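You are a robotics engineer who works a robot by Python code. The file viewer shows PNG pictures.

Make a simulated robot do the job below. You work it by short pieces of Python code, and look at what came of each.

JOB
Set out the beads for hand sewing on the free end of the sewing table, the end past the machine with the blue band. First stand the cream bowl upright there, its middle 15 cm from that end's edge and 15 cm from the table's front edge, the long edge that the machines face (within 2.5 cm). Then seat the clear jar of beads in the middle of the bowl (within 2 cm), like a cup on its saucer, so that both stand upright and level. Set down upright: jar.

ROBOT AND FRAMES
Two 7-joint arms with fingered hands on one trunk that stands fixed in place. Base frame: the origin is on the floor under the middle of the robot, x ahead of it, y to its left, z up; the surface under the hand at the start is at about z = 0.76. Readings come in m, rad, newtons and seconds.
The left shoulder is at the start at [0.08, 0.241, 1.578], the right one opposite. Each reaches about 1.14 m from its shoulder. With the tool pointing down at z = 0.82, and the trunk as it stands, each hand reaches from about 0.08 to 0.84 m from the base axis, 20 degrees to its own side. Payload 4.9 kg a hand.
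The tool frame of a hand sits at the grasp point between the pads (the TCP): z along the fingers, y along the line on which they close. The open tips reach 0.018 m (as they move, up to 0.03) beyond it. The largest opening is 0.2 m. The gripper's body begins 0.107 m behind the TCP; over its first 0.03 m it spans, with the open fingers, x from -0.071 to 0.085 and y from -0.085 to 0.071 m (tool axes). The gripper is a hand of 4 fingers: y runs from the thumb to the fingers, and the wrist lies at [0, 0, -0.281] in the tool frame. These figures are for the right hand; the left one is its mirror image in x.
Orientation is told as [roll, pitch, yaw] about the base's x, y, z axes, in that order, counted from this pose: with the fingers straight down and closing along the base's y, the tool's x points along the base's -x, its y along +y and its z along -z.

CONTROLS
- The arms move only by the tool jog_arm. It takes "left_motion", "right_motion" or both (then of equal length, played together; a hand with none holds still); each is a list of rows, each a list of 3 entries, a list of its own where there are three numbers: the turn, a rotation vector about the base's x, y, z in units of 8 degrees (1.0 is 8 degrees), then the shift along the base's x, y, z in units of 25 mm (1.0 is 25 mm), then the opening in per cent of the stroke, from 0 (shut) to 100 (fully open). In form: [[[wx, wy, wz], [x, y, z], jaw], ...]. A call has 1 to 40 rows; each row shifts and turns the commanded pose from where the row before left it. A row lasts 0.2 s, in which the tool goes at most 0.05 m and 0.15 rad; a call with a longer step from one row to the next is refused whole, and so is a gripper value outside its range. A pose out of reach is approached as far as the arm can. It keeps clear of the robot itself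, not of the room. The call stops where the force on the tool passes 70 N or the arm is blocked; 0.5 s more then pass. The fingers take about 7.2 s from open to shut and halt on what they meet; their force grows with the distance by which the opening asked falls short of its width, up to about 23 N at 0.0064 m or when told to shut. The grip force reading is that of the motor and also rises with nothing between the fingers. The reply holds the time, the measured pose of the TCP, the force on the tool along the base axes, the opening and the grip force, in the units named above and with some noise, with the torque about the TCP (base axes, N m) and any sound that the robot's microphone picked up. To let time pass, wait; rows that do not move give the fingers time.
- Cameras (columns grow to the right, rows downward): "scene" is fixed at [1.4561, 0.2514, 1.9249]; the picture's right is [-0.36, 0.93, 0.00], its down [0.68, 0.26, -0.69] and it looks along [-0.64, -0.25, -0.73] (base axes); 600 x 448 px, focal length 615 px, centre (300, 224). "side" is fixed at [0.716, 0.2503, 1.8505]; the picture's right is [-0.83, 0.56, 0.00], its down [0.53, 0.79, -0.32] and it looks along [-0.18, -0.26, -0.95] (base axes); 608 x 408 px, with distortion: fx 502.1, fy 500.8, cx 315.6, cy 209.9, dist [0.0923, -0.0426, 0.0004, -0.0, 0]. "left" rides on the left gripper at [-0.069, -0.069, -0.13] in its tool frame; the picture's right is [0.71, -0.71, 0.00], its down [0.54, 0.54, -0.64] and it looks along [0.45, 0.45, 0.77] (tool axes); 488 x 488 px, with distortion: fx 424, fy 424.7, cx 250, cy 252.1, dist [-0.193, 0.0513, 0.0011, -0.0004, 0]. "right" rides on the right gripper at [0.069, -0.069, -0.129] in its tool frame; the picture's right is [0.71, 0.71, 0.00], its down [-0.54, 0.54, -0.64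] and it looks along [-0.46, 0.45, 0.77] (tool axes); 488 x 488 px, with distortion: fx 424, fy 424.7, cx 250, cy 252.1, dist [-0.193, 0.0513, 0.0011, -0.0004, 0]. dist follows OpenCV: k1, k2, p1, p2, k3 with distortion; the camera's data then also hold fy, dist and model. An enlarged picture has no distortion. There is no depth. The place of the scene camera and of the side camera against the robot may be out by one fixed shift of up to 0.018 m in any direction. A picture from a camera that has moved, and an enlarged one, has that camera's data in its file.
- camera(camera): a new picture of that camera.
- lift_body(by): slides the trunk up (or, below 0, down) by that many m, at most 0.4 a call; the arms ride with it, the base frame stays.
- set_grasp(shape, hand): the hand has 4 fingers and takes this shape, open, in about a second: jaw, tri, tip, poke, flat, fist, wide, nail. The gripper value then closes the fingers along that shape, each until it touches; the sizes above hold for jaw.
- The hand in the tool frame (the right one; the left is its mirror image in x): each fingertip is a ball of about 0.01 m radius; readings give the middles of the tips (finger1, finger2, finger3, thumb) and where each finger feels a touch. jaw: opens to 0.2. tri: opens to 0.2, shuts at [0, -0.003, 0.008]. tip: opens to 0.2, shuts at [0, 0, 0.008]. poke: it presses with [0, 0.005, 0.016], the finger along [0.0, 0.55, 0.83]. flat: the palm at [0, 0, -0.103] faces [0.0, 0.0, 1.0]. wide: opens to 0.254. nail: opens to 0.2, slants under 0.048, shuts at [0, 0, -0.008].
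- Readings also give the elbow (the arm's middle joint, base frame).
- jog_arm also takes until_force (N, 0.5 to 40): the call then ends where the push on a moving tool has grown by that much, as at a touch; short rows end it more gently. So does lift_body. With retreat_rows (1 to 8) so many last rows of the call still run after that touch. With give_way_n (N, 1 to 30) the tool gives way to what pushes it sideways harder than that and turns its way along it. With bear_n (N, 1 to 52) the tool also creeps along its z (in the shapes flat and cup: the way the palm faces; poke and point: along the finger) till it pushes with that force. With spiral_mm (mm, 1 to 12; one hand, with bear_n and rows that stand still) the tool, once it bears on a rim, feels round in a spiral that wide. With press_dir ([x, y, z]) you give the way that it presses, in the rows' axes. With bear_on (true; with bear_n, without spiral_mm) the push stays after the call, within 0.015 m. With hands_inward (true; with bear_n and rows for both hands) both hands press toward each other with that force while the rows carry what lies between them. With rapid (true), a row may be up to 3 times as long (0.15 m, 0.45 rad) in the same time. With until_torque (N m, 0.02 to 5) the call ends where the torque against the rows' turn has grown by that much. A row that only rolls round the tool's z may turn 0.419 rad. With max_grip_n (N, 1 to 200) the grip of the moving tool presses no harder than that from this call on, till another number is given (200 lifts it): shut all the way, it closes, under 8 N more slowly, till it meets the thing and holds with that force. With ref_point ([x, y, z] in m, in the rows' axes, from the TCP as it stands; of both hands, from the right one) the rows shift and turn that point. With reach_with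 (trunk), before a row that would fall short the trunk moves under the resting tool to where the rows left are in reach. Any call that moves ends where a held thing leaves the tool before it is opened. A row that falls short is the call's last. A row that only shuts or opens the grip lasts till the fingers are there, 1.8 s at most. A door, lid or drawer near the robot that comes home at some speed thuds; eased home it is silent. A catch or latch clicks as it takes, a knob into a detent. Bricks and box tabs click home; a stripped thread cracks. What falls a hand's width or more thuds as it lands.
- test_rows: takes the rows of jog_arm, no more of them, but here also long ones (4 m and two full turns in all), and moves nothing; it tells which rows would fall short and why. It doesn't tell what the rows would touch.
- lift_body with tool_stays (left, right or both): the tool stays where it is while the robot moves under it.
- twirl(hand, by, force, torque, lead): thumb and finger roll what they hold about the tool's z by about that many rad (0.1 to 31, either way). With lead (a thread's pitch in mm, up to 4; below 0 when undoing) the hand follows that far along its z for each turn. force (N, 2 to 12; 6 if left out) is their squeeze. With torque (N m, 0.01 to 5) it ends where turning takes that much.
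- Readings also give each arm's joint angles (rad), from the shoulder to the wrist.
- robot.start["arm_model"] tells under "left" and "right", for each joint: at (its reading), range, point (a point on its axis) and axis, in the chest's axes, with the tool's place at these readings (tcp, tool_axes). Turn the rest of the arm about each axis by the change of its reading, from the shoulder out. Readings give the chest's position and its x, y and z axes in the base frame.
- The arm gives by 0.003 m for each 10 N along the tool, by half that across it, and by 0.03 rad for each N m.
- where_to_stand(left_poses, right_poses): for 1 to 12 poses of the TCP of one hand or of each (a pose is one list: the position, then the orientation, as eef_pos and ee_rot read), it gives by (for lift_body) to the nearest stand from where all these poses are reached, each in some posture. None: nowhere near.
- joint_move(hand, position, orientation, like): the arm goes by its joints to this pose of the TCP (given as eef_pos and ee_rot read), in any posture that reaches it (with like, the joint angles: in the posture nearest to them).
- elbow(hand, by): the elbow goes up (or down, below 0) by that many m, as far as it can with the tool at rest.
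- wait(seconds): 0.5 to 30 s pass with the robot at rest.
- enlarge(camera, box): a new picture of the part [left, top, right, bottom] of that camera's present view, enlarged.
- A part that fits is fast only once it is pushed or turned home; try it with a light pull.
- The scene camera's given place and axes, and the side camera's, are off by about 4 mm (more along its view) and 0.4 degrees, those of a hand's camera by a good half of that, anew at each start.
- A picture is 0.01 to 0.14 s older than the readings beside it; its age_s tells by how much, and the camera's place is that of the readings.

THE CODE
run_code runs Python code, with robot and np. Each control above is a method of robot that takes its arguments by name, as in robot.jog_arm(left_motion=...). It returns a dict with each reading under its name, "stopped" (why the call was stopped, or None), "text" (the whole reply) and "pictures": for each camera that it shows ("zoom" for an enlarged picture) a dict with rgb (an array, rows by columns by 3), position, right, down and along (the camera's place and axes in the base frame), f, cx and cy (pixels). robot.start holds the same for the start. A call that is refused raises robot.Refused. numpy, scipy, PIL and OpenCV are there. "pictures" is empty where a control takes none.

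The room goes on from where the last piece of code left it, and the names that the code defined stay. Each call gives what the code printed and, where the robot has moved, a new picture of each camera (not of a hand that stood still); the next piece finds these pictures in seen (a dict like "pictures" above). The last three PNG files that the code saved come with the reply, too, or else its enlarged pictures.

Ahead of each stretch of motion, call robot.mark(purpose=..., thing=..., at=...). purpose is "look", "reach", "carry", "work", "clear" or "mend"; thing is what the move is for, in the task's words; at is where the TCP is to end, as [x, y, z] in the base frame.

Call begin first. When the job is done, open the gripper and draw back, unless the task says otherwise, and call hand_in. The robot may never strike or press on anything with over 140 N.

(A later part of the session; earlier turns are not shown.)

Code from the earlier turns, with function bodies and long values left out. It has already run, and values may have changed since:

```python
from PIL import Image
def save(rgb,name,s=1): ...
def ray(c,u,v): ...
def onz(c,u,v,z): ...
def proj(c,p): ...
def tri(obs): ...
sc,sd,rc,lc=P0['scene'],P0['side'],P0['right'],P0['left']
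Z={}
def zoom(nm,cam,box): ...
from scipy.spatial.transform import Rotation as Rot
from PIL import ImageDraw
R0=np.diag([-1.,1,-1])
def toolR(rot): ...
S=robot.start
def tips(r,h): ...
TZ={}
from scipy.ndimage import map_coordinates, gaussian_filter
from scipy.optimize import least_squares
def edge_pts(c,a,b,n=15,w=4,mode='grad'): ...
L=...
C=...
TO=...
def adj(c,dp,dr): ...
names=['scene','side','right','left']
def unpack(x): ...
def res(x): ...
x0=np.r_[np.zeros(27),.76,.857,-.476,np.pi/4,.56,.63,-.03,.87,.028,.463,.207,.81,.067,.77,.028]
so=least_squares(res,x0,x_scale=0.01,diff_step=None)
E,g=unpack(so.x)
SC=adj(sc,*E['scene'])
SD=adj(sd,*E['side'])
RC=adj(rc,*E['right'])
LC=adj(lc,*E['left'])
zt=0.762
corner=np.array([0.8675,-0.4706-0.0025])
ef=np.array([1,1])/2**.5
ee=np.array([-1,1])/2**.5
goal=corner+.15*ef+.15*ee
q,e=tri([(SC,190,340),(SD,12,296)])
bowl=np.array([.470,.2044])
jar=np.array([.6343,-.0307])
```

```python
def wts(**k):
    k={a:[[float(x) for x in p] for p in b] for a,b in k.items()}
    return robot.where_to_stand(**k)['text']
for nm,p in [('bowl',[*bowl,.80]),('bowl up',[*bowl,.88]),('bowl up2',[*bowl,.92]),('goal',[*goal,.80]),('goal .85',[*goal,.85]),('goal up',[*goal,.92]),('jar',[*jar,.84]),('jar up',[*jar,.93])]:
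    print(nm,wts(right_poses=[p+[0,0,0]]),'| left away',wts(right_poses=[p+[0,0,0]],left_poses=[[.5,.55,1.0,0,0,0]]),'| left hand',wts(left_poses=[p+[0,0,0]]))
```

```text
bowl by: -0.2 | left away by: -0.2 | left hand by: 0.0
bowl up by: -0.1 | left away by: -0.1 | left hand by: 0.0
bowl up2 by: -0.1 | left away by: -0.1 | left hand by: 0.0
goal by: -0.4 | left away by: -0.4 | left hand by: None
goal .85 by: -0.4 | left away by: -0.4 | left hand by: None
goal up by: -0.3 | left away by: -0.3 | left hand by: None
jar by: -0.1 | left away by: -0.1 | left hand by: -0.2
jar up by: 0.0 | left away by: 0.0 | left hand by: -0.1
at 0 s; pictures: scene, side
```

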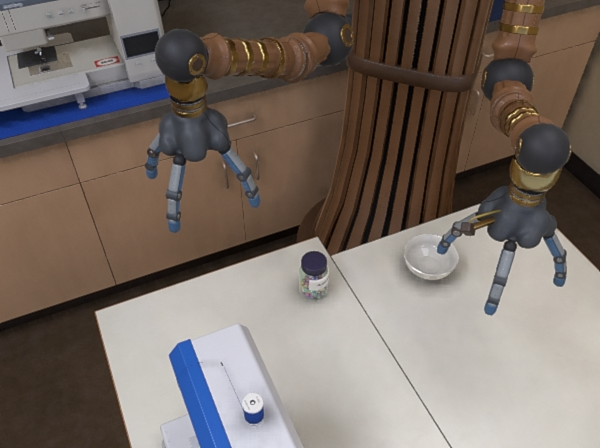

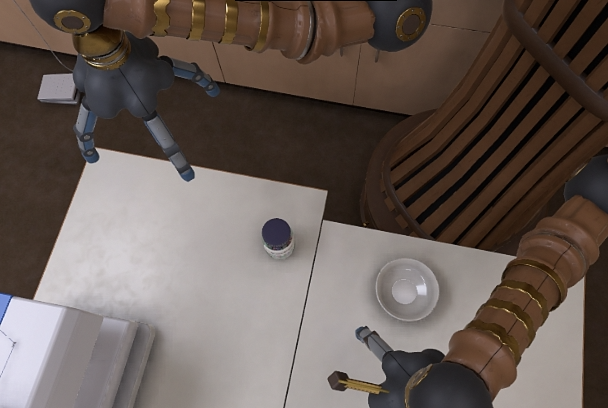

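```python
AM=robot.start['arm_model']
def fk(h,q,chest=np.array(S['chest position']),CA=np.array(S['chest axes']).T):
    m=AM[h];R=np.eye(3);t=np.zeros(3);pts=[]
    for i in range(7):
        p=np.array(m['point'][i]);a=np.array(m['axis'][i]);a=a/np.linalg.norm(a)
        pts.append(R@p+t)
        Ri=Rot.from_rotvec(a*(q[i]-m['at'][i])).as_matrix()
        t=R@(p-Ri@p)+t;R=R@Ri
    tcp=R@np.array(m['tcp'])+t;TA=R@np.array(m['tool_axes']).T
    return chest+CA@tcp,CA@TA,chest+np.array(pts)@CA.T
for h in('left','right'):
    p,R,pts=fk(h,S[h+'_joint angles']);print(h,p,R.round(3).tolist(),pts[3])
for q4 in (0.035,.2,.4,.6,.8,1.0,1.2):
    q=list(S['right_joint angles']);q[3]=q4;p,R,pts=fk('right',q);print(q4,np.linalg.norm(pts[5]-pts[1]))
def ik(h,p,yaw,dz,sw,q0):
    chest=np.array(S['chest position'])+[0,0,dz];Rt=toolR([0,0,yaw])
    def f(q):
        a,R,pts=fk(h,q,chest)
        n=pts[5]-pts[1];n/=np.linalg.norm(n);dn=np.array([0,0,-1.]);dn-=n*(dn@n);dn/=np.linalg.norm(dn);lf=np.cross(n,dn)
        e=pts[3]-pts[1];s=np.arctan2(e@lf,e@dn)
        return np.r_[a-p,Rot.from_matrix(R@Rt.T).as_rotvec()*.3,(s-sw)*.1]
    s=least_squares(f,q0);return s.x,s.cost,fk(h,s.x,chest)[2][3]
for nm,p,dz in [('start',S['right_eef_pos'],0),('bowl hi',[*bowl,1.1],0),('bowl mid',[*bowl,.98],0),('bowl',[*bowl,.8],-.3),('goal',[*goal,.8],-.3),('jar up',[*jar,.93],-.3)]:
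    for sw in (.8,.4,0,-.4,-.8,-1.2):
        q,c,e=ik('right',np.array(p),0,dz,sw,[-sw*.7,.5,sw,1.5,-sw*.6,-1.9,-1.5]);print(nm,sw,q.round(2),round(c,6),e.round(3))
```

```text
left [0.616  0.3386 1.0091] [[-1.0, 0.0, 0.003], [0.0, 1.0, 0.001], [-0.003, 0.001, -1.0]] [0.2301 0.2624 1.155 ]
right [ 0.7139 -0.2362  1.1066] [[-1.0, -0.001, 0.003], [-0.001, 1.0, 0.001], [-0.003, 0.001, -1.0]] [ 0.3455 -0.1118  1.2404]
0.035 0.8613543819339735
0.2 0.8640192842739935
0.4 0.8593834647726175
0.6 0.8461747520486103
0.8 0.824525780128438
1.0 0.7946540370197962
1.2 0.7568598426214265
start 0.8 [-0.72  0.84  1.17  1.56 -0.8  -1.87 -2.14] 0.0 [ 0.363 -0.043  1.292]
start 0.4 [-0.48  0.63  0.69  1.56 -0.43 -2.03 -1.88] 0.0 [ 0.346 -0.132  1.234]
start 0 [-0.01  0.53 -0.    1.56  0.   -2.1  -1.56] 0.0 [ 0.342 -0.239  1.213]
start -0.4 [ 0.45  0.63 -0.69  1.56  0.43 -2.03 -1.23] 0.0 [ 0.349 -0.345  1.234]
start -0.8 [ 0.7   0.84 -1.17  1.56  0.8  -1.87 -0.98] 0.0 [ 0.368 -0.434  1.292]
start -1.2 [ 0.77  1.11 -1.5   1.57  1.11 -1.63 -0.81] 0.0 [ 0.395 -0.493  1.38 ]
bowl hi 0.8 [-1.67  0.8   1.25  1.72 -0.8  -1.9  -1.35] 0.0 [0.086 0.089 1.275]
bowl hi 0.4 [-1.43  0.55  0.79  1.72 -0.44 -2.08 -1.08] 0.0 [0.145 0.009 1.211]
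bowl hi 0 [-0.85  0.43 -0.    1.72  0.   -2.15 -0.72] 0.0 [ 0.228 -0.073  1.189]
bowl hi -0.4 [-0.28  0.55 -0.79  1.72  0.44 -2.08 -0.36] 0.0 [ 0.32  -0.143  1.211]
bowl hi -0.8 [-0.03  0.8  -1.25  1.72  0.8  -1.9  -0.08] 0.0 [ 0.407 -0.192  1.275]
bowl hi -1.2 [ 0.02  1.09 -1.56  1.72  1.09 -1.64  0.1 ] 0.0 [ 0.476 -0.21   1.369]
bowl mid 0.8 [-1.69  0.7   1.36  1.55 -0.69 -1.69 -1.27] 0.0 [0.083 0.057 1.242]
bowl mid 0.4 [-1.48  0.46  0.88  1.55 -0.36 -1.84 -1.02] 0.0 [ 0.131 -0.023  1.189]
bowl mid 0 [-0.85  0.34 -0.    1.55  0.   -1.89 -0.72] 0.0 [ 0.203 -0.1    1.17 ]
bowl mid -0.4 [-0.22  0.46 -0.88  1.55  0.36 -1.84 -0.42] 0.0 [ 0.289 -0.162  1.189]
bowl mid -0.8 [-0.01  0.7  -1.36  1.55  0.69 -1.69 -0.17] 0.0 [ 0.375 -0.199  1.242]
bowl mid -1.2 [ 0.01  0.97 -1.67  1.55  0.97 -1.48  0.03] 0.0 [ 0.447 -0.205  1.322]
bowl 0.8 [-1.67  0.8   1.25  1.72 -0.8  -1.9  -1.35] 0.0 [0.086 0.089 0.975]
bowl 0.4 [-1.43  0.55  0.79  1.72 -0.44 -2.08 -1.08] 0.0 [0.145 0.009 0.911]
bowl 0 [-0.85  0.43 -0.    1.72  0.   -2.15 -0.72] 0.0 [ 0.228 -0.073  0.889]
bowl -0.4 [-0.28  0.55 -0.79  1.72  0.44 -2.08 -0.36] 0.0 [ 0.32  -0.143  0.911]
bowl -0.8 [-0.03  0.8  -1.25  1.72  0.8  -1.9  -0.08] 0.0 [ 0.407 -0.192  0.975]
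bowl -1.2 [ 0.02  1.09 -1.56  1.72  1.09 -1.64  0.1 ] 0.0 [ 0.476 -0.21   1.069]
goal 0.8 [-0.32  1.05  0.93  0.88 -0.77 -1.65 -1.92] 0.0 [ 0.469 -0.147  1.076]
goal 0.4 [-0.18  0.94  0.49  0.88 -0.39 -1.75 -1.77] 0.0 [ 0.46  -0.194  1.044]
goal 0 [ 0.02  0.9  -0.    0.88  0.   -1.79 -1.59] 0.0 [ 0.455 -0.251  1.033]
goal -0.4 [ 0.22  0.94 -0.49  0.88  0.39 -1.75 -1.42] 0.0 [ 0.457 -0.308  1.044]
goal -0.8 [ 0.37  1.05 -0.93  0.88  0.77 -1.65 -1.27] 0.0 [ 0.464 -0.356  1.076]
goal -1.2 [ 0.45  1.2  -1.33  0.88  1.13 -1.51 -1.17] 0.0 [ 0.475 -0.388  1.123]
jar up 0.8 [-1.11  0.93  1.09  1.81 -0.96 -2.09 -1.94] 0.0 [0.277 0.072 1.026]
jar up 0.4 [-0.84  0.7   0.64  1.81 -0.55 -2.32 -1.65] 0.0 [ 0.306 -0.026  0.956]
jar up 0 [-0.36  0.6  -0.    1.81  0.   -2.41 -1.21] 0.0 [ 0.347 -0.14   0.932]
jar up -0.4 [ 0.11  0.7  -0.65  1.81  0.56 -2.32 -0.76] 0.0 [ 0.393 -0.252  0.956]
jar up -0.8 [ 0.38  0.93 -1.09  1.81  0.96 -2.09 -0.47] 0.0 [ 0.436 -0.345  1.026]
jar up -1.2 [ 0.49  1.22 -1.41  1.81  1.26 -1.8  -0.32] 0.0 [ 0.471 -0.403  1.129]
at 0 s; pictures: none, as the robot has not moved
```

```python
from scipy.interpolate import CubicSpline, PchipInterpolator
def ease(n):
    s=np.linspace(0,1,n+1); return 0.35*s+0.65*(0.5-0.5*np.cos(np.pi*s))
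def rows_from(ps,Rs,jaws):
    out=[]
    for i in range(1,len(ps)):
        w=Rot.from_matrix(Rs[i]@Rs[i-1].T).as_rotvec()/np.radians(8)
        out.append([[float(a) for a in w],[float(a) for a in (ps[i]-ps[i-1])/0.025],float(jaws[i])])
    return out
def bez(pts,n):
    from math import comb
    pts=np.array(pts,float);m=len(pts)-1;t=np.linspace(0,1,400)[:,None]
    c=sum(comb(m,k)*t**k*(1-t)**(m-k)*pts[k] for k in range(m+1))
    d=np.r_[0,np.cumsum(np.linalg.norm(np.diff(c,axis=0),axis=1))];s=ease(n)*d[-1]
    return np.stack([np.interp(s,d,c[:,k]) for k in range(3)],-1)
def path(pts,n,jaw,rv=(0,0,0)):
    ps=bez(pts,n);Rs=[Rot.from_rotvec(np.array(rv,float)*s).as_matrix() for s in ease(n)]
    j=np.full(n+1,jaw) if np.isscalar(jaw) else np.linspace(jaw[0],jaw[1],n+1)
    return rows_from(ps,Rs,j)
N=15
ql=np.array(S['left_joint angles']);dq=np.array([.62,.33,0,0,0,.05,0])
F=[fk('left',ql+dq*s) for s in ease(N)]
lrows=rows_from([f[0] for f in F],[f[1] for f in F],[100]*(N+1));print(F[-1][0],F[-1][2][3],max(np.linalg.norm(r[1])*.025 for r in lrows))
pre=np.array([*bowl,.97])
rrows=path([S['right_eef_pos'],[.62,-.1,.98],pre],N,(100,90));print(max(np.linalg.norm(r[1])*.025 for r in rrows))
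r=robot.test_rows(left_motion=lrows,right_motion=rrows);print(r['text']);print(r.keys())
for D in (.2,.25,.3):
    r=robot.test_rows(right_motion=path([S['right_eef_pos'],[*goal,.79+D]],4,100));print(D,r['text'])
```

```text
[0.58   0.7479 1.2214] [0.2822 0.4341 1.2273] 0.04341830448871018
0.04836123109513161
every row is in reach
left fingertips at the last pose, as now bent (base frame): [[0.67, 0.81, 1.253], [0.522, 0.84, 1.218], [0.503, 0.693, 1.172], [0.651, 0.663, 1.207]]
right fingertips at the last pose, as now bent (base frame): [[0.36, 0.203, 0.963], [0.469, 0.312, 0.963], [0.578, 0.203, 0.963], [0.469, 0.093, 0.963]]
dict_keys(['stopped', 'text', 'every row is in reach', 'left fingertips at the last pose, as now bent (base frame)', 'right fingertips at the last pose, as now bent (base frame)', 'pictures'])
0.2 every row is in reach
right fingertips at the last pose, as now bent (base frame): [[0.758, -0.262, 0.983], [0.867, -0.153, 0.983], [0.976, -0.262, 0.983], [0.867, -0.372, 0.983]]
0.25 every row is in reach
right fingertips at the last pose, as now bent (base frame): [[0.758, -0.262, 1.033], [0.867, -0.153, 1.033], [0.976, -0.262, 1.033], [0.867, -0.372, 1.033]]
0.3 every row is in reach
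right fingertips at the last pose, as now bent (base frame): [[0.758, -0.262, 1.083], [0.867, -0.153, 1.083], [0.976, -0.262, 1.083], [0.867, -0.372, 1.083]]
at 0 s; pictures: scene, side
```

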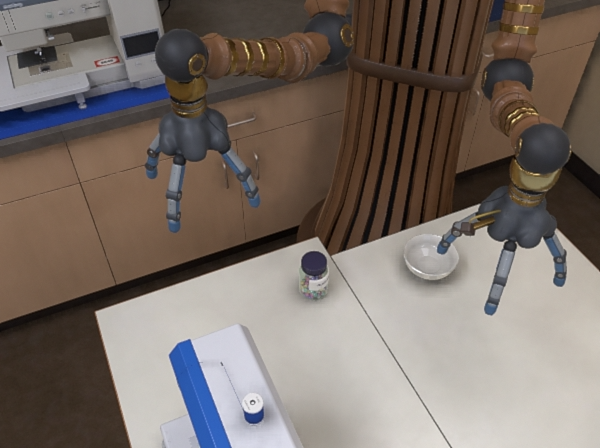

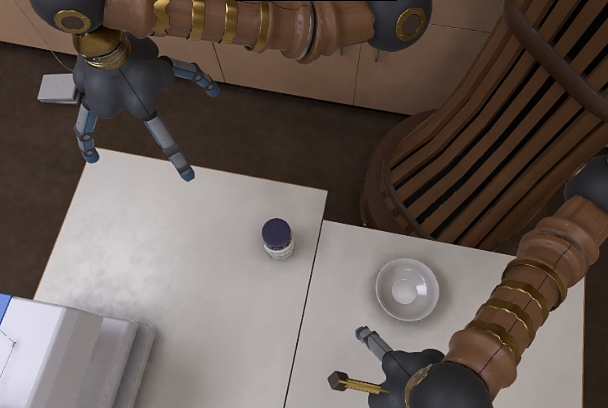

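```python
N=16
dq=np.array([.58,.25,0,0,0,.05,0])
F=[fk('left',ql+dq*s) for s in ease(N)]
lrows=rows_from([f[0] for f in F],[f[1] for f in F],[100]*(N+1))
pre=np.array([*bowl,1.025])
cp=[S['right_eef_pos'],[.68,-.165,1.02],[.62,-.06,1.01],pre]
rrows=path(cp,N,(100,84))
t=robot.test_rows(left_motion=lrows,right_motion=rrows);print(t['text'])
assert 'every row is in reach' in t['text']
robot.mark(purpose='reach',thing='cream bowl',at=[float(bowl[0]),float(bowl[1]),0.804])
r=robot.jog_arm(left_motion=lrows,right_motion=rrows);print(r['text'])
```

```text
every row is in reach
left fingertips at the last pose, as now bent (base frame): [[0.671, 0.767, 1.188], [0.522, 0.802, 1.161], [0.495, 0.653, 1.124], [0.644, 0.619, 1.152]]
right fingertips at the last pose, as now bent (base frame): [[0.36, 0.203, 1.018], [0.469, 0.312, 1.018], [0.578, 0.203, 1.018], [0.469, 0.093, 1.018]]
t: 4.4
left_eef_pos: [0.5814, 0.7081, 1.1648]
left_ee_rot: [0.04, -0.294, 0.57]
left_wrist_force: [-0.4, 0.0, -0.3]
left_wrist_torque: [0.01, 0.01, 0.01]
left_width: 0.1998
left_finger_force: 0.2
left_shape: jaw
left_fingertips: [[-0.1103, -0.0008, 0.008], [0.0, 0.1092, 0.0078], [0.1097, 0.0001, 0.0071], [0.0, -0.1102, 0.0075]]
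left_joint angles: [0.525, 0.52, 0.305, 1.754, -0.127, -1.948, 1.267]
left_elbow: [0.2959, 0.3771, 1.2089]
right_eef_pos: [0.4697, 0.2029, 1.0259]
right_ee_rot: [-0.001, 0.001, 0.0]
right_wrist_force: [-0.1, 0.0, -0.1]
right_wrist_torque: [-0.01, -0.04, -0.02]
right_width: 0.168
right_finger_force: 0.0
right_shape: jaw
right_fingertips: [[0.095, -0.0001, 0.0078], [0.0005, 0.0936, 0.0074], [-0.0933, -0.0001, 0.0078], [-0.0005, -0.0927, 0.0078]]
right_joint angles: [-1.459, 0.461, 0.82, 1.651, -0.358, -1.951, -1.016]
right_elbow: [0.135, -0.0193, 1.1903]
left joints allow a turn about the tool's z of: [5.411, -2.094]
right joints allow a turn about the tool's z of: [4.538, -2.269]
trunk travel left (down, up): [-0.596, 0.244]
chest position: [0.004, 0.0042, 1.5773]
chest axes: [[1.0, 0.0, -0.0031], [0.0, 1.0, -0.0028], [0.0031, 0.0028, 1.0]]
at 4 s; pictures: scene, right, left, side
```

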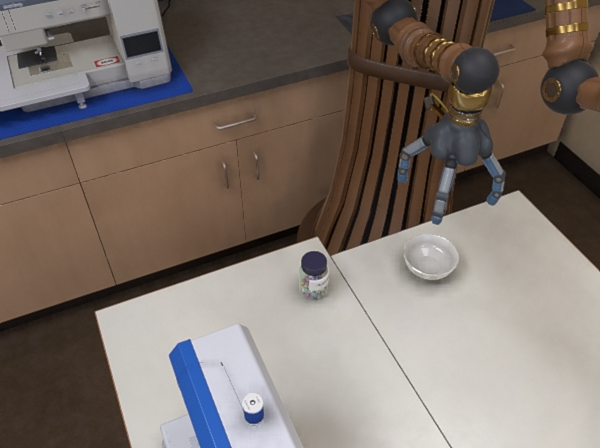

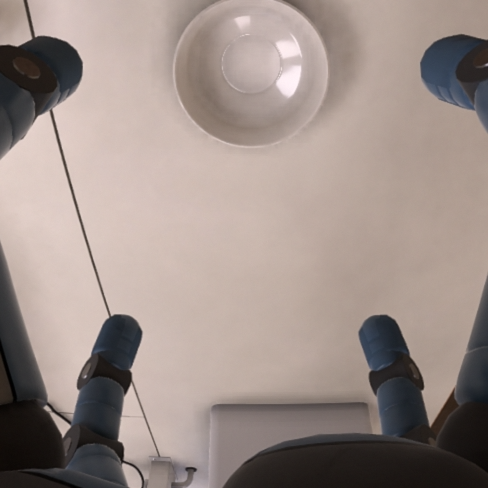

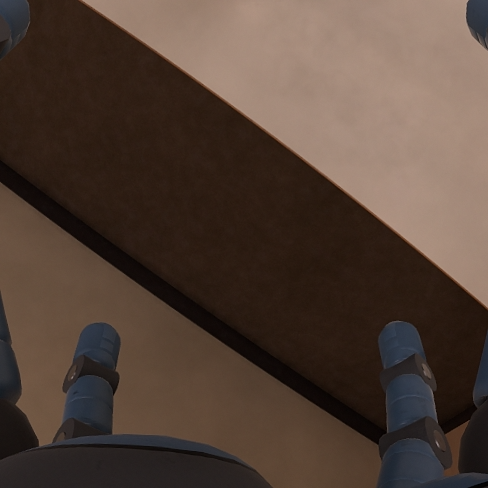

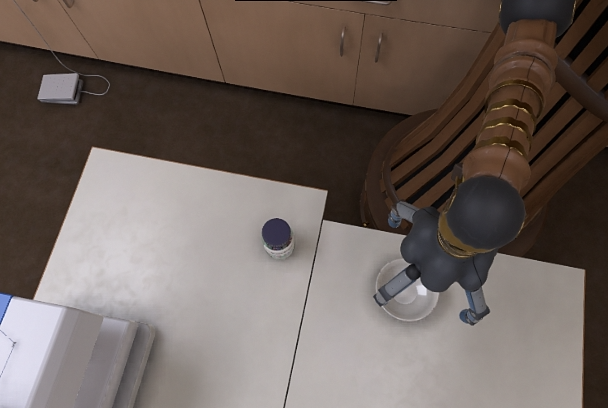

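```python
last=r
def handcam(c,rot=None):
    return adj(c,*E['right'])
c=handcam(seen['right'])
def circ(c,cen,z,rad,n=72):
    a=np.linspace(0,2*np.pi,n);return proj(c,np.c_[cen[0]+rad*np.cos(a),cen[1]+rad*np.sin(a),np.full(n,z)])
def overlay(c,curves,name,s=2):
    im=Image.fromarray(c['rgb']).resize((c['rgb'].shape[1]*s,c['rgb'].shape[0]*s),Image.LANCZOS);d=ImageDraw.Draw(im)
    for cu,col in curves:
        for p in cu: d.ellipse([p[0]*s-1,p[1]*s-1,p[0]*s+1,p[1]*s+1],fill=col)
    im.save(name)
overlay(c,[(circ(c,bowl,.807,.0648),'red'),(circ(c,bowl,.770,.0266),'red'),(circ(seen['right'],bowl,.807,.0648),'blue')],'o.png')
# trunk ring: fit a horizontal circle to its middle line in both fixed cameras
obs=[(SC,[(352,62),(375,71),(405,78),(435,83),(462,85),(473,80)]),(SD,[(509,8),(522,31),(548,61),(580,92),(604,110)])]
def f(x): return np.concatenate([np.linalg.norm(np.array([onz(c,*u,x[2]) for u in p])[:,:2]-x[:2],axis=1)-x[3] for c,p in obs])
s=least_squares(f,[-.1,0,1.0,.18]);print('ring',s.x,s.fun)
print([onz(SC,*u,s.x[2]) for u in obs[0][1]])
p0=np.array(last['right_eef_pos'])
rows=path([p0,p0+[0,0,.2],[*(bowl*.5+goal*.5),p0[2]+.19],[*goal,p0[2]+.17],[*goal,p0[2]]],24,70)
print(robot.test_rows(right_motion=rows)['text'])
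```

```text
ring [-0.3945 -0.0048  0.9531  0.3953] [ 0.0026  0.0012 -0.0027  0.0022  0.0086 -0.0119  0.0005 -0.0021 -0.0065
  0.0007  0.0075]
[array([-0.0266, -0.1563,  0.9531]), array([-0.0057, -0.0826,  0.9531]), array([-0.0019,  0.0041,  0.9531]), array([-0.0076,  0.0865,  0.9531]), array([-0.0244,  0.1571,  0.9531]), array([-0.059 ,  0.1808,  0.9531])]
every row is in reach
right fingertips at the last pose, as now bent (base frame): [[0.773, -0.26, 1.018], [0.867, -0.166, 1.018], [0.961, -0.26, 1.018], [0.867, -0.353, 1.018]]
at 4 s; pictures: scene, side, o.png
```

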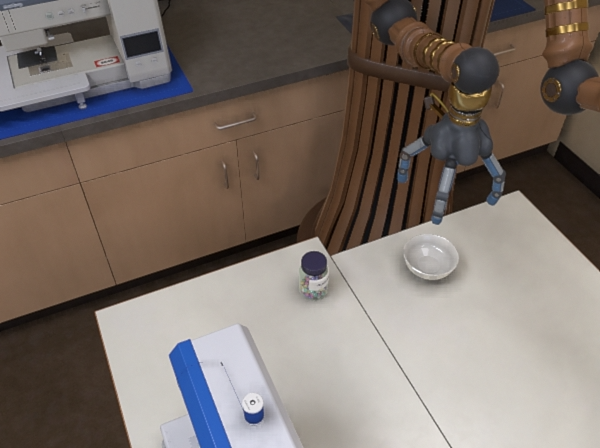

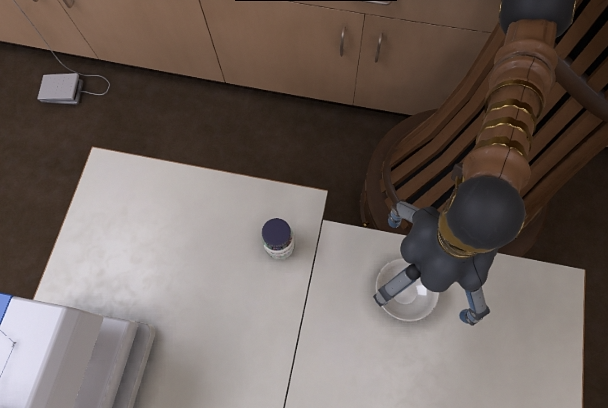

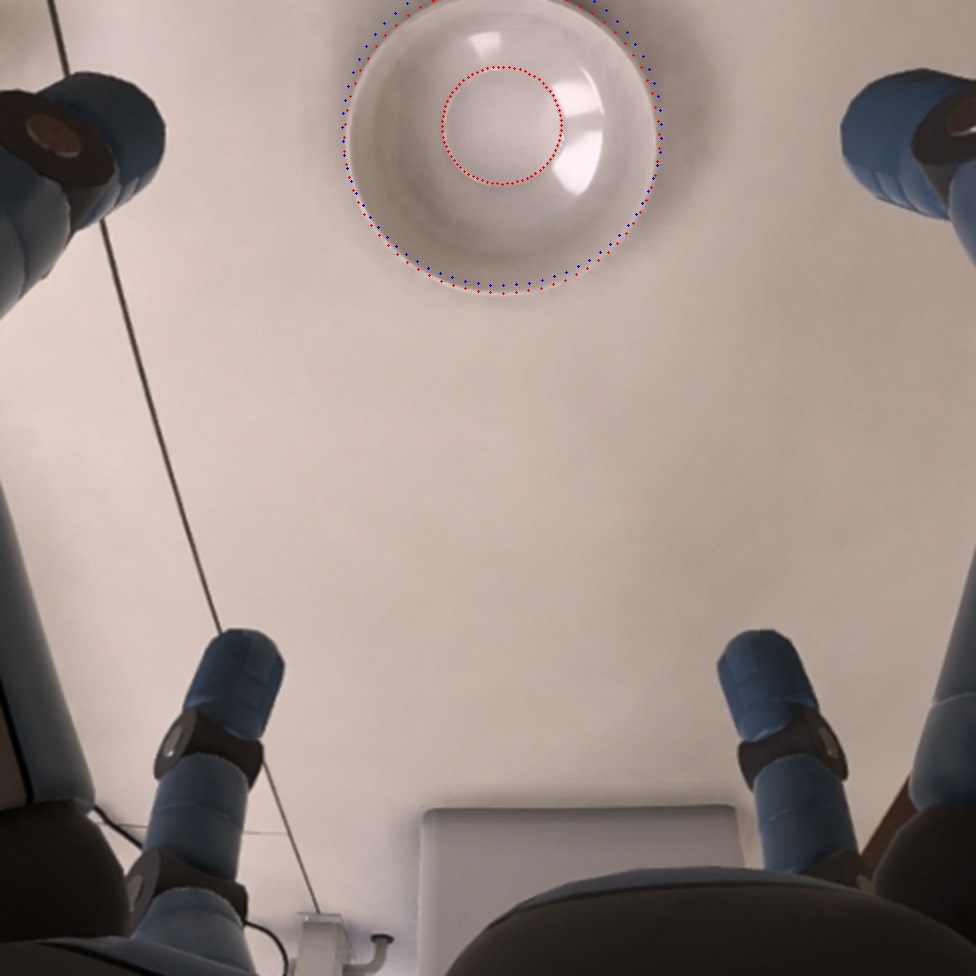

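```python
z=zoom('box','right',[190,330,400,488]);print({a:(b if a!='rgb' else b.shape) for a,b in z.items()})
def tb(p): return np.array([(p[:2]-corner)@ef,(p[:2]-corner)@ee,p[2]])
for u in [(211,405),(290,403),(368,402)]:
    q=onz(c,*u,zt);print(q,tb(q))
for t in tips(last,'left'): print('tip',t,tb(t))
print('cam',tb(seen['left']['position']))
print('scene corner',tb(onz(SC,599,447,zt)),tb(onz(SC,500,447,zt)))
```

```text
{'position': array([0.4001, 0.1336, 1.1548]), 'right': array([-0.7069,  0.7073, -0.0008]), 'down': array([0.5421, 0.5426, 0.6417]), 'along': array([ 0.4543,  0.4531, -0.767 ]), 'f': 907.5, 'cx': 136.8, 'cy': -115.1, 'age_s': 0.087, 'rgb': (488, 488, 3)}
[0.9329 0.5665 0.762 ] [0.7814 0.6889 0.762 ]
[0.8274 0.6615 0.762 ] [0.7739 0.8306 0.762 ]
[0.7285 0.7646 0.762 ] [0.7769 0.9735 0.762 ]
tip [0.6725 0.7659 1.1891] [0.7382 1.014  1.1891]
tip [0.5232 0.8008 1.1615] [0.6573 1.1442 1.1615]
tip [0.4945 0.6529 1.1262] [0.5325 1.0599 1.1262]
tip [0.6436 0.6175 1.1534] [0.6128 0.9295 1.1534]
cam [0.6451 0.959  1.3058]
scene corner [0.7122 0.8179 0.762 ] [0.6344 0.6449 0.762 ]
at 4 s; pictures: 065_zoom.png
```

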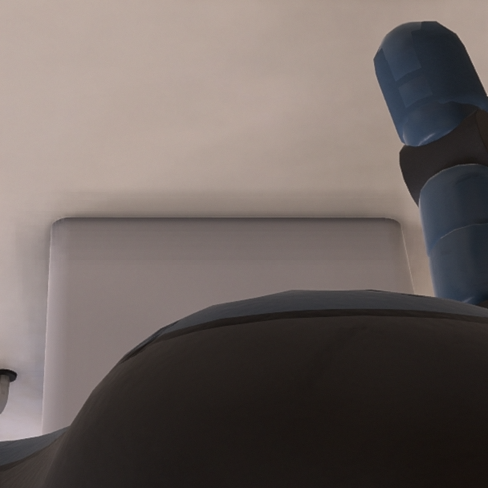

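```python
def brief(r):
    for k,v in r.items():
        if k in('text','pictures') or 'allow' in k or k in('left_fingertips','left_shape','left_width','left_finger_force','left_joint angles','left_wrist_torque','left_ee_rot','chest axes'): continue
        print(k,':',v)
robot.mark(purpose='reach',thing='cream bowl',at=[float(bowl[0]),float(bowl[1]),0.803])
last=robot.lift_body(by=-0.223);brief(last)
```

```text
stopped : None
t : 7.7
left_eef_pos : [0.582, 0.7078, 0.9394]
left_wrist_force : [-0.5, 0.5, 1.4]
left_elbow : [0.2946, 0.3816, 0.9886]
right_eef_pos : [0.4694, 0.2037, 0.8031]
right_ee_rot : [0.0, 0.001, 0.0]
right_wrist_force : [1.4, 1.7, 0.5]
right_wrist_torque : [0.01, -0.02, -0.01]
right_width : 0.1686
right_finger_force : 0.1
right_shape : jaw
right_fingertips : [[0.095, -0.0001, 0.0078], [0.0009, 0.0946, 0.0083], [-0.0965, 0.0006, 0.0084], [-0.0005, -0.0927, 0.0078]]
right_touch : [None, [-0.0031, 0.0888, -0.002], [-0.0895, 0.0031, -0.0016], None]
right_joint angles : [-1.463, 0.466, 0.827, 1.649, -0.363, -1.951, -1.021]
right_elbow : [0.1344, -0.0208, 0.9686]
trunk travel left (down, up) : [-0.373, 0.467]
chest position : [0.0038, 0.0043, 1.355]
at 8 s; pictures: scene, right, left, side
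```

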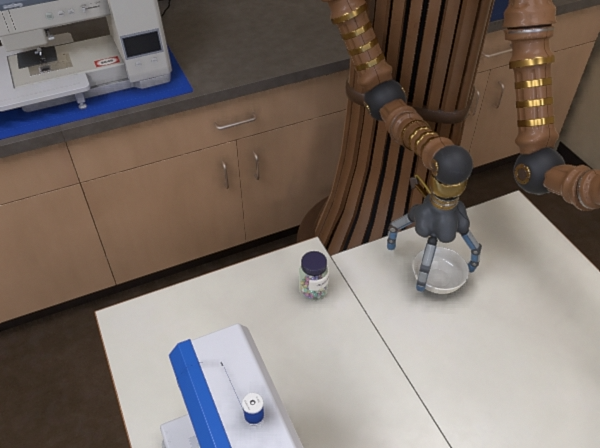

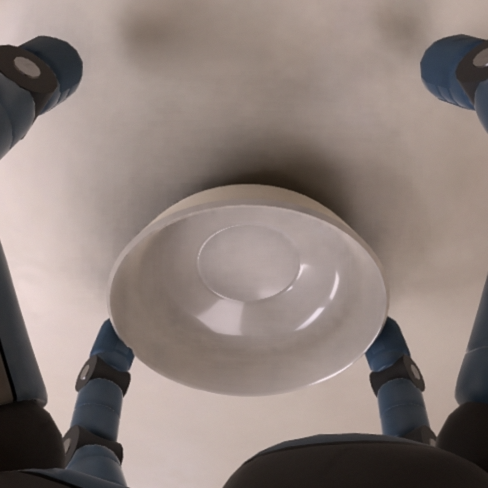

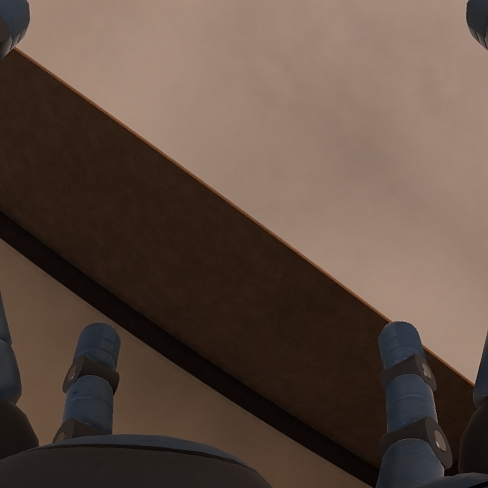

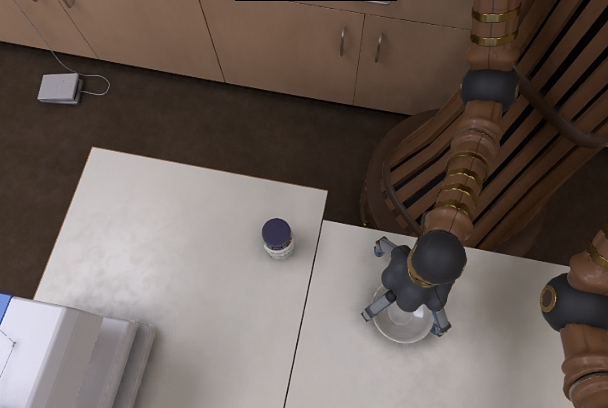

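```python
print(last['text'])
z1=zoom('sb2','scene',[380,215,490,305]);z2=zoom('db2','side',[345,245,475,355])
c=handcam(robot.camera(camera='right')['pictures']['right'])
rim=[(108,298),(388,298),(250,395),(250,202),(150,368),(345,368),(150,228),(350,230)]
q=np.array([onz(c,*u,.807) for u in rim])[:,:2]
s=least_squares(lambda x:np.linalg.norm(q-x[:2],axis=1)-x[2],[.5,.23,.065]);print(s.x,s.fun)
q=np.array([onz(c,*u,.770) for u in [(197,262),(301,262),(249,225),(249,303)]])[:,:2]
s2=least_squares(lambda x:np.linalg.norm(q-x[:2],axis=1)-x[2],[.5,.23,.065]);print(s2.x,s2.fun)
overlay(c,[(circ(c,s.x,.807,.0648),'red'),(circ(c,s.x,.770,.0266),'red'),(proj(c,tips(last,'right')),'yellow')],'o.png')
save(z1['rgb'],'z1.png',1.5);save(z2['rgb'],'z2.png',1.5)
```

```text
t: 7.7
left_eef_pos: [0.582, 0.7078, 0.9394]
left_ee_rot: [0.04, -0.294, 0.57]
left_wrist_force: [-0.5, 0.5, 1.4]
left_wrist_torque: [0.02, 0.0, 0.0]
left_width: 0.1998
left_finger_force: 0.0
left_shape: jaw
left_fingertips: [[-0.1103, -0.0008, 0.008], [0.0, 0.1092, 0.0078], [0.1097, 0.0001, 0.0071], [0.0, -0.1102, 0.0075]]
left_joint angles: [0.541, 0.518, 0.286, 1.752, -0.119, -1.948, 1.276]
left_elbow: [0.2946, 0.3816, 0.9886]
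right_eef_pos: [0.4694, 0.2037, 0.8031]
right_ee_rot: [0.0, 0.001, 0.0]
right_wrist_force: [1.4, 1.7, 0.5]
right_wrist_torque: [0.01, -0.02, -0.01]
right_width: 0.1686
right_finger_force: 0.1
right_shape: jaw
right_fingertips: [[0.095, -0.0001, 0.0078], [0.0009, 0.0946, 0.0083], [-0.0965, 0.0006, 0.0084], [-0.0005, -0.0927, 0.0078]]
right_touch: [-, [-0.0031, 0.0888, -0.002], [-0.0895, 0.0031, -0.0016], -]
right_joint angles: [-1.463, 0.466, 0.827, 1.649, -0.363, -1.951, -1.021]
right_elbow: [0.1344, -0.0208, 0.9686]
trunk travel left (down, up): [-0.373, 0.467]
chest position: [0.0038, 0.0043, 1.355]
chest axes: [[1.0, 0.0, -0.0031], [0.0, 1.0, -0.0029], [0.0031, 0.0029, 1.0]]
[0.5008 0.2346 0.0641] [-0.0004 -0.0002 -0.     -0.0002  0.0004 -0.0002  0.0001  0.0006]
[0.5008 0.2352 0.0272] [ 0.  0. -0. -0.]
at 8 s; pictures: o.png, z1.png, z2.png
```

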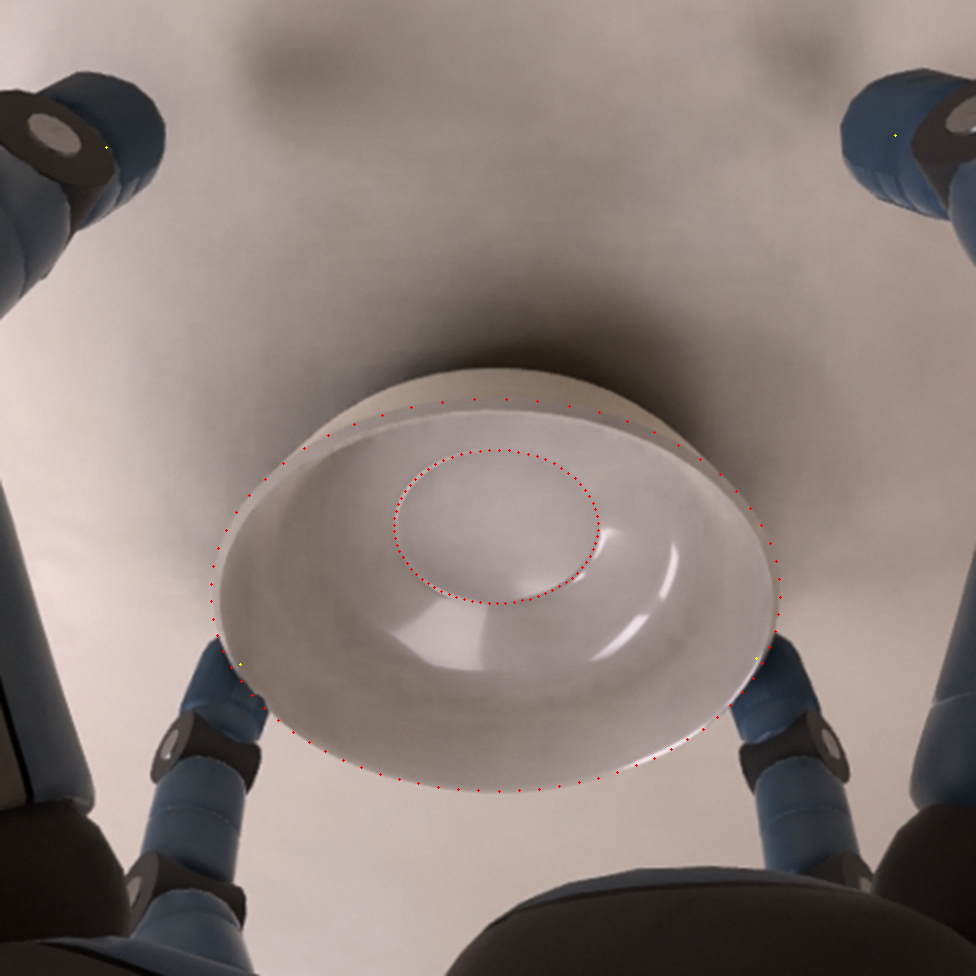

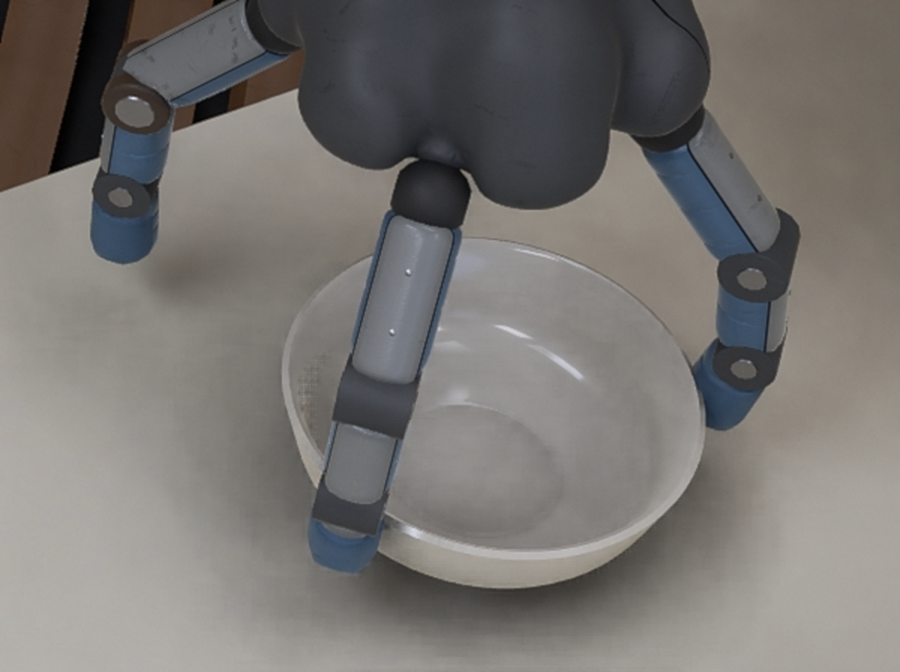

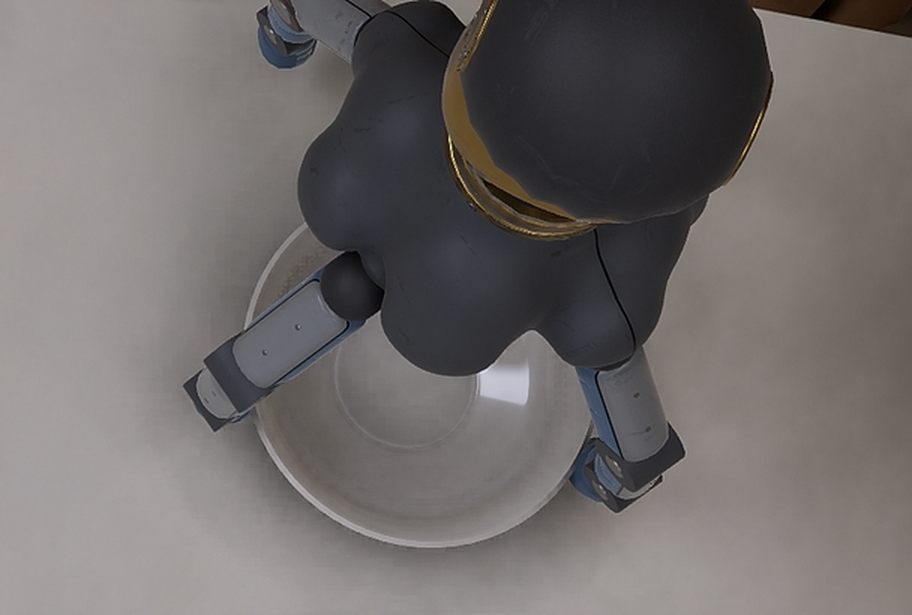

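```python
bowl=np.array([.5008,.2348])
p0=np.array(last['right_eef_pos']);p1=np.array([*bowl,.802])
robot.mark(purpose='reach',thing='cream bowl',at=[float(a) for a in p1])
last=robot.jog_arm(right_motion=path([p0,p1],3,(84,77)));brief(last)
c=handcam(robot.camera(camera='right')['pictures']['right'])
overlay(c,[(circ(c,bowl,.807,.0645),'red'),(circ(c,bowl,.770,.027),'red')],'o.png')
```

```text
stopped : None
t : 8.9
left_eef_pos : [0.5809, 0.7076, 0.94]
left_wrist_force : [0.2, 0.4, -0.2]
left_elbow : [0.2933, 0.379, 0.9848]
right_eef_pos : [0.501, 0.2332, 0.8023]
right_ee_rot : [-0.001, 0.003, 0.0]
right_wrist_force : [0.5, 0.5, 0.7]
right_wrist_torque : [0.0, 0.0, 0.01]
right_width : 0.1536
right_finger_force : 0.1
right_shape : jaw
right_fingertips : [[0.0886, -0.0001, 0.0077], [0.0007, 0.0888, 0.0082], [-0.0887, 0.0009, 0.0076], [-0.0002, -0.0865, 0.0078]]
right_joint angles : [-1.377, 0.56, 0.787, 1.501, -0.407, -1.89, -1.033]
right_elbow : [0.1615, 0.0118, 0.9917]
trunk travel left (down, up) : [-0.373, 0.467]
chest position : [0.0039, 0.0044, 1.3549]
at 9 s; pictures: scene, right, side, o.png
```

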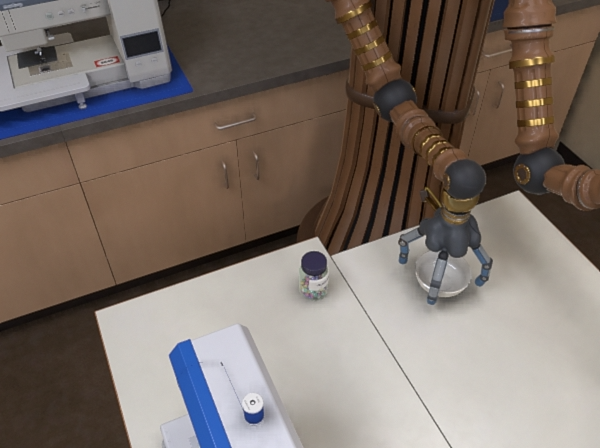

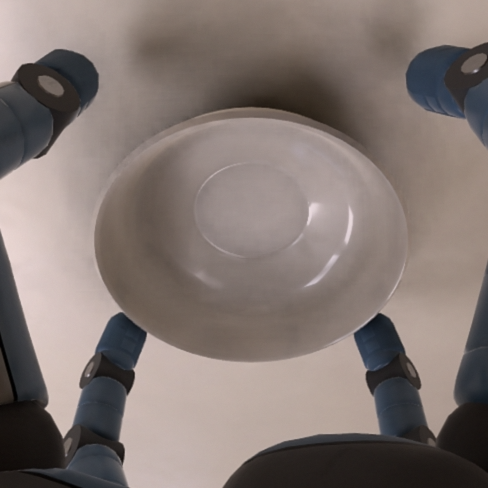

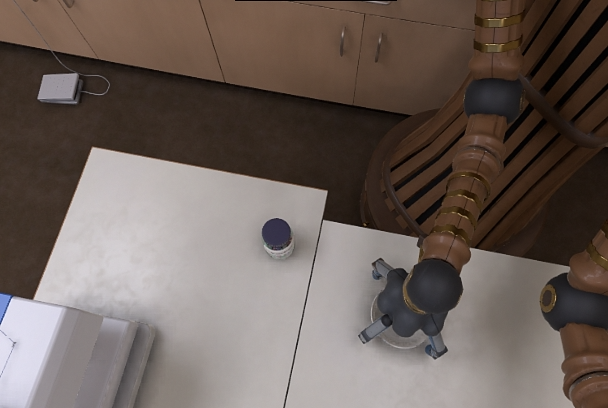

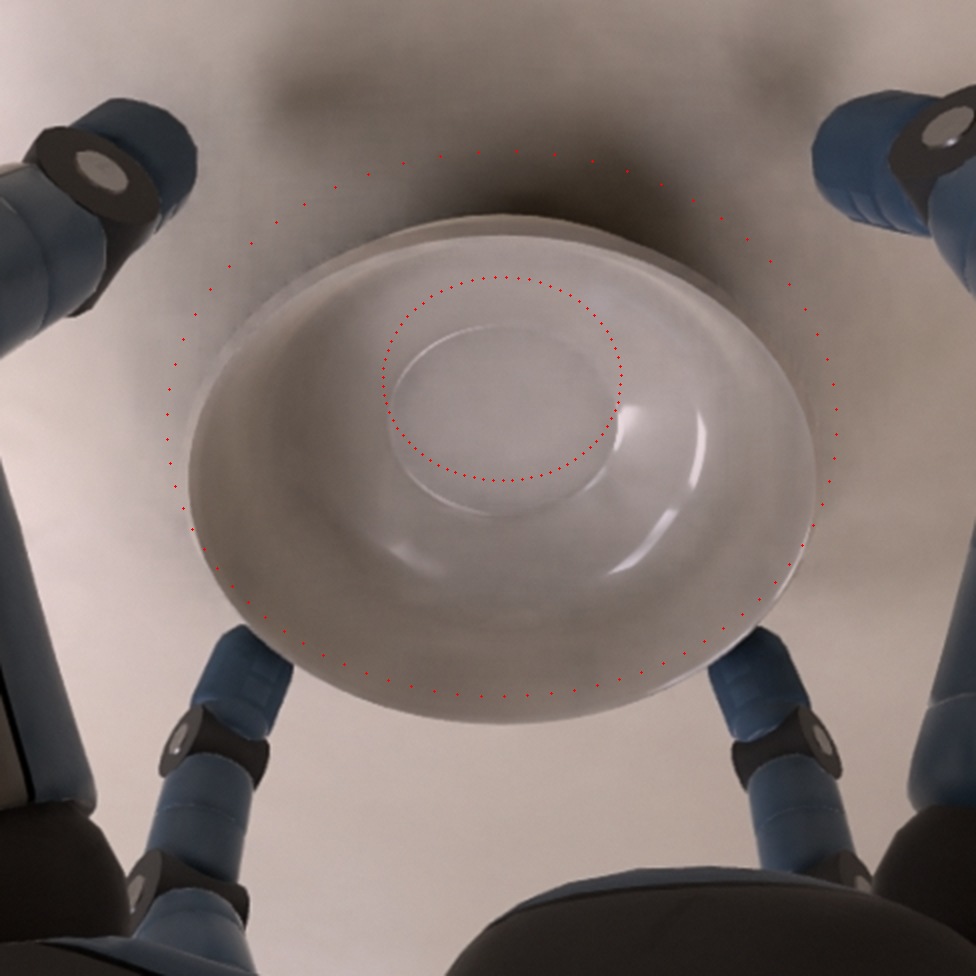

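```python
import time
def fitc(c,pts,z):
    q=np.array([onz(c,*u,z) for u in pts])[:,:2]
    s=least_squares(lambda x:np.linalg.norm(q-x[:2],axis=1)-x[2],[*q.mean(0),.05]);return s.x,np.abs(s.fun).max()
print(fitc(c,[(93,238),(408,238),(250,362),(250,107),(140,328),(365,326)],.807))
print(fitc(c,[(194,210),(309,210),(251,162),(251,258)],.770))
a=c['rgb'].astype(float);time.sleep(1.0)
rr=robot.camera(camera='right');print(rr['text'][:200]);b=rr['pictures']['right']['rgb'].astype(float)
d=np.abs(gaussian_filter(a.mean(2)-b.mean(2),1));print(d.max(),(d>8).sum())
d=np.abs(gaussian_filter(seen['right']['rgb'].mean(2)-b.mean(2),1));print(d.max(),(d>8).sum())
```

```text
(array([0.5088, 0.2426, 0.0644]), np.float64(0.0013498942606118836))
(array([0.5086, 0.2429, 0.0271]), np.float64(0.00010229830496603226))
taken
2.0944663907942873 0
3.4033021948072717 0
at 9 s; pictures: none, as the robot has not moved
```

```python
bowl=np.array([.5087,.2428])
p0=np.array(last['right_eef_pos']);p1=np.array([*bowl,.802])
robot.mark(purpose='reach',thing='cream bowl',at=[float(a) for a in p1])
Z3=[0,0,0]
rows=path([p0,p1],2,(77,72))+[[Z3,Z3,0]]+[[Z3,Z3,0]]*2
last=robot.jog_arm(right_motion=rows,max_grip_n=15);brief(last)
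```

```text
stopped : None
t : 11.6
left_eef_pos : [0.581, 0.7079, 0.9398]
left_wrist_force : [0.3, -0.4, -0.2]
left_mean force : [0.08, -0.08, -0.15]
left_elbow : [0.2903, 0.3813, 0.9851]
right_eef_pos : [0.5077, 0.2441, 0.8019]
right_ee_rot : [-0.001, 0.001, 0.0]
right_wrist_force : [0.0, -0.5, -0.3]
right_mean force : [0.09, -0.15, 0.09]
right_wrist_torque : [0.04, 0.02, 0.02]
right_width : 0.1158
right_finger_force : 15.0
right_shape : jaw
right_fingertips : [[0.0655, 0.0004, 0.0086], [-0.0004, 0.0644, 0.0072], [-0.0661, -0.0001, 0.0075], [-0.0002, -0.0692, 0.0073]]
right_touch : [[0.0598, 0.001, 0.005], [-0.0004, 0.058, 0.0064], [-0.0599, 0.0002, 0.0059], [-0.0004, -0.0644, -0.0051]]
right_joint angles : [-1.358, 0.583, 0.777, 1.457, -0.415, -1.869, -1.03]
right_elbow : [0.1656, 0.0178, 0.998]
trunk travel left (down, up) : [-0.373, 0.467]
chest position : [0.0042, 0.0046, 1.3549]
at 12 s; pictures: scene, right, side
```

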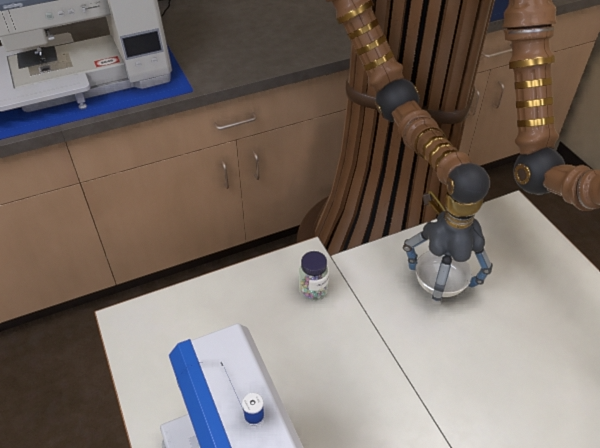

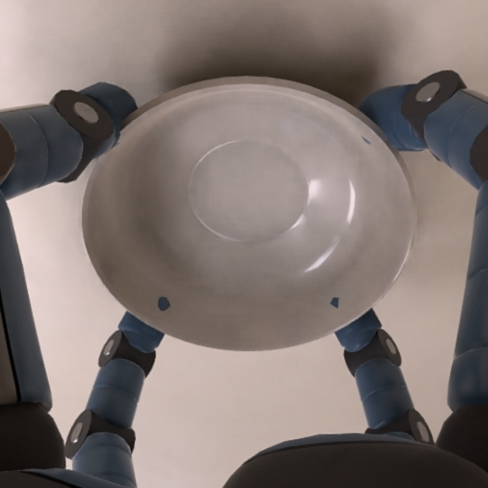

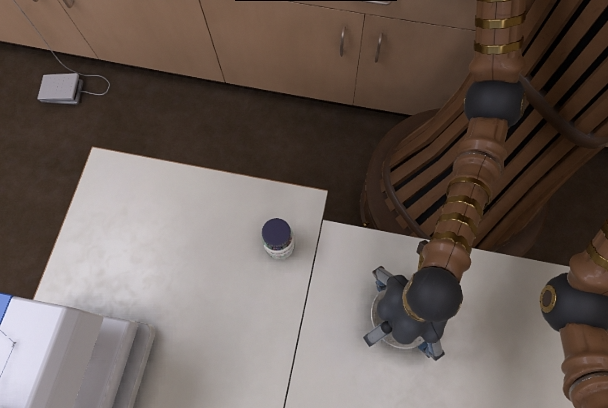

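```python
print(fitc(handcam(seen['right']),[(189,190),(309,190),(249,140),(249,241)],.770))
p0=np.array(last['right_eef_pos']);p1=np.array([*goal,.817])
cp=[p0,p0+[0,0,.15],[*(p0[:2]*.9+goal*.1),.98],[*(p0[:2]*.1+goal*.9),.98],p1+[0,0,.13],p1]
N=28;ps=bez(cp,N)
dj=np.linalg.norm(ps[:,:2]-jar,axis=1);print('lowest near jar',ps[dj<.14,2].min(),ps[:,2].max(),np.linalg.norm(np.diff(ps,axis=0),axis=1).max())
assert ps[dj<.14,2].min()>.93
rows=path(cp,N,0);t=robot.test_rows(right_motion=rows)['text'];print(t);assert 'every row is in reach' in t
robot.mark(purpose='carry',thing='cream bowl',at=[float(goal[0]),float(goal[1]),.802])
last=robot.jog_arm(right_motion=rows);brief(last)
```

```text
(array([0.5083, 0.2419, 0.0268]), np.float64(0.00022609818255099612))
lowest near jar 0.9532876014183042 0.9597769808755012 0.038064213315690536
every row is in reach
right fingertips at the last pose, as now bent (base frame): [[0.802, -0.261, 0.809], [0.868, -0.196, 0.809], [0.934, -0.261, 0.809], [0.868, -0.33, 0.809]]
stopped : None
t : 17.6
left_eef_pos : [0.581, 0.7079, 0.9397]
left_wrist_force : [0.6, -0.3, -0.8]
left_elbow : [0.2903, 0.3813, 0.9851]
right_eef_pos : [0.8692, -0.2617, 0.8152]
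right_ee_rot : [-0.001, 0.003, 0.0]
right_wrist_force : [-0.4, 0.0, -1.6]
right_wrist_torque : [0.01, 0.0, 0.0]
right_width : 0.1157
right_finger_force : 14.9
right_shape : jaw
right_fingertips : [[0.0655, 0.0004, 0.0086], [-0.0004, 0.0644, 0.0072], [-0.0661, -0.0001, 0.0075], [-0.0002, -0.0692, 0.0073]]
right_touch : [[0.06, 0.0006, 0.0046], [0.0008, 0.0587, 0.0064], [-0.0605, -0.0003, 0.005], [-0.0006, -0.065, -0.0055]]
right_joint angles : [-0.361, 1.124, 1.295, 0.801, -1.065, -1.443, -1.979]
right_elbow : [0.4749, -0.1334, 1.1724]
trunk travel left (down, up) : [-0.373, 0.467]
chest position : [0.0074, 0.0024, 1.3548]
at 18 s; pictures: scene, right, side
```

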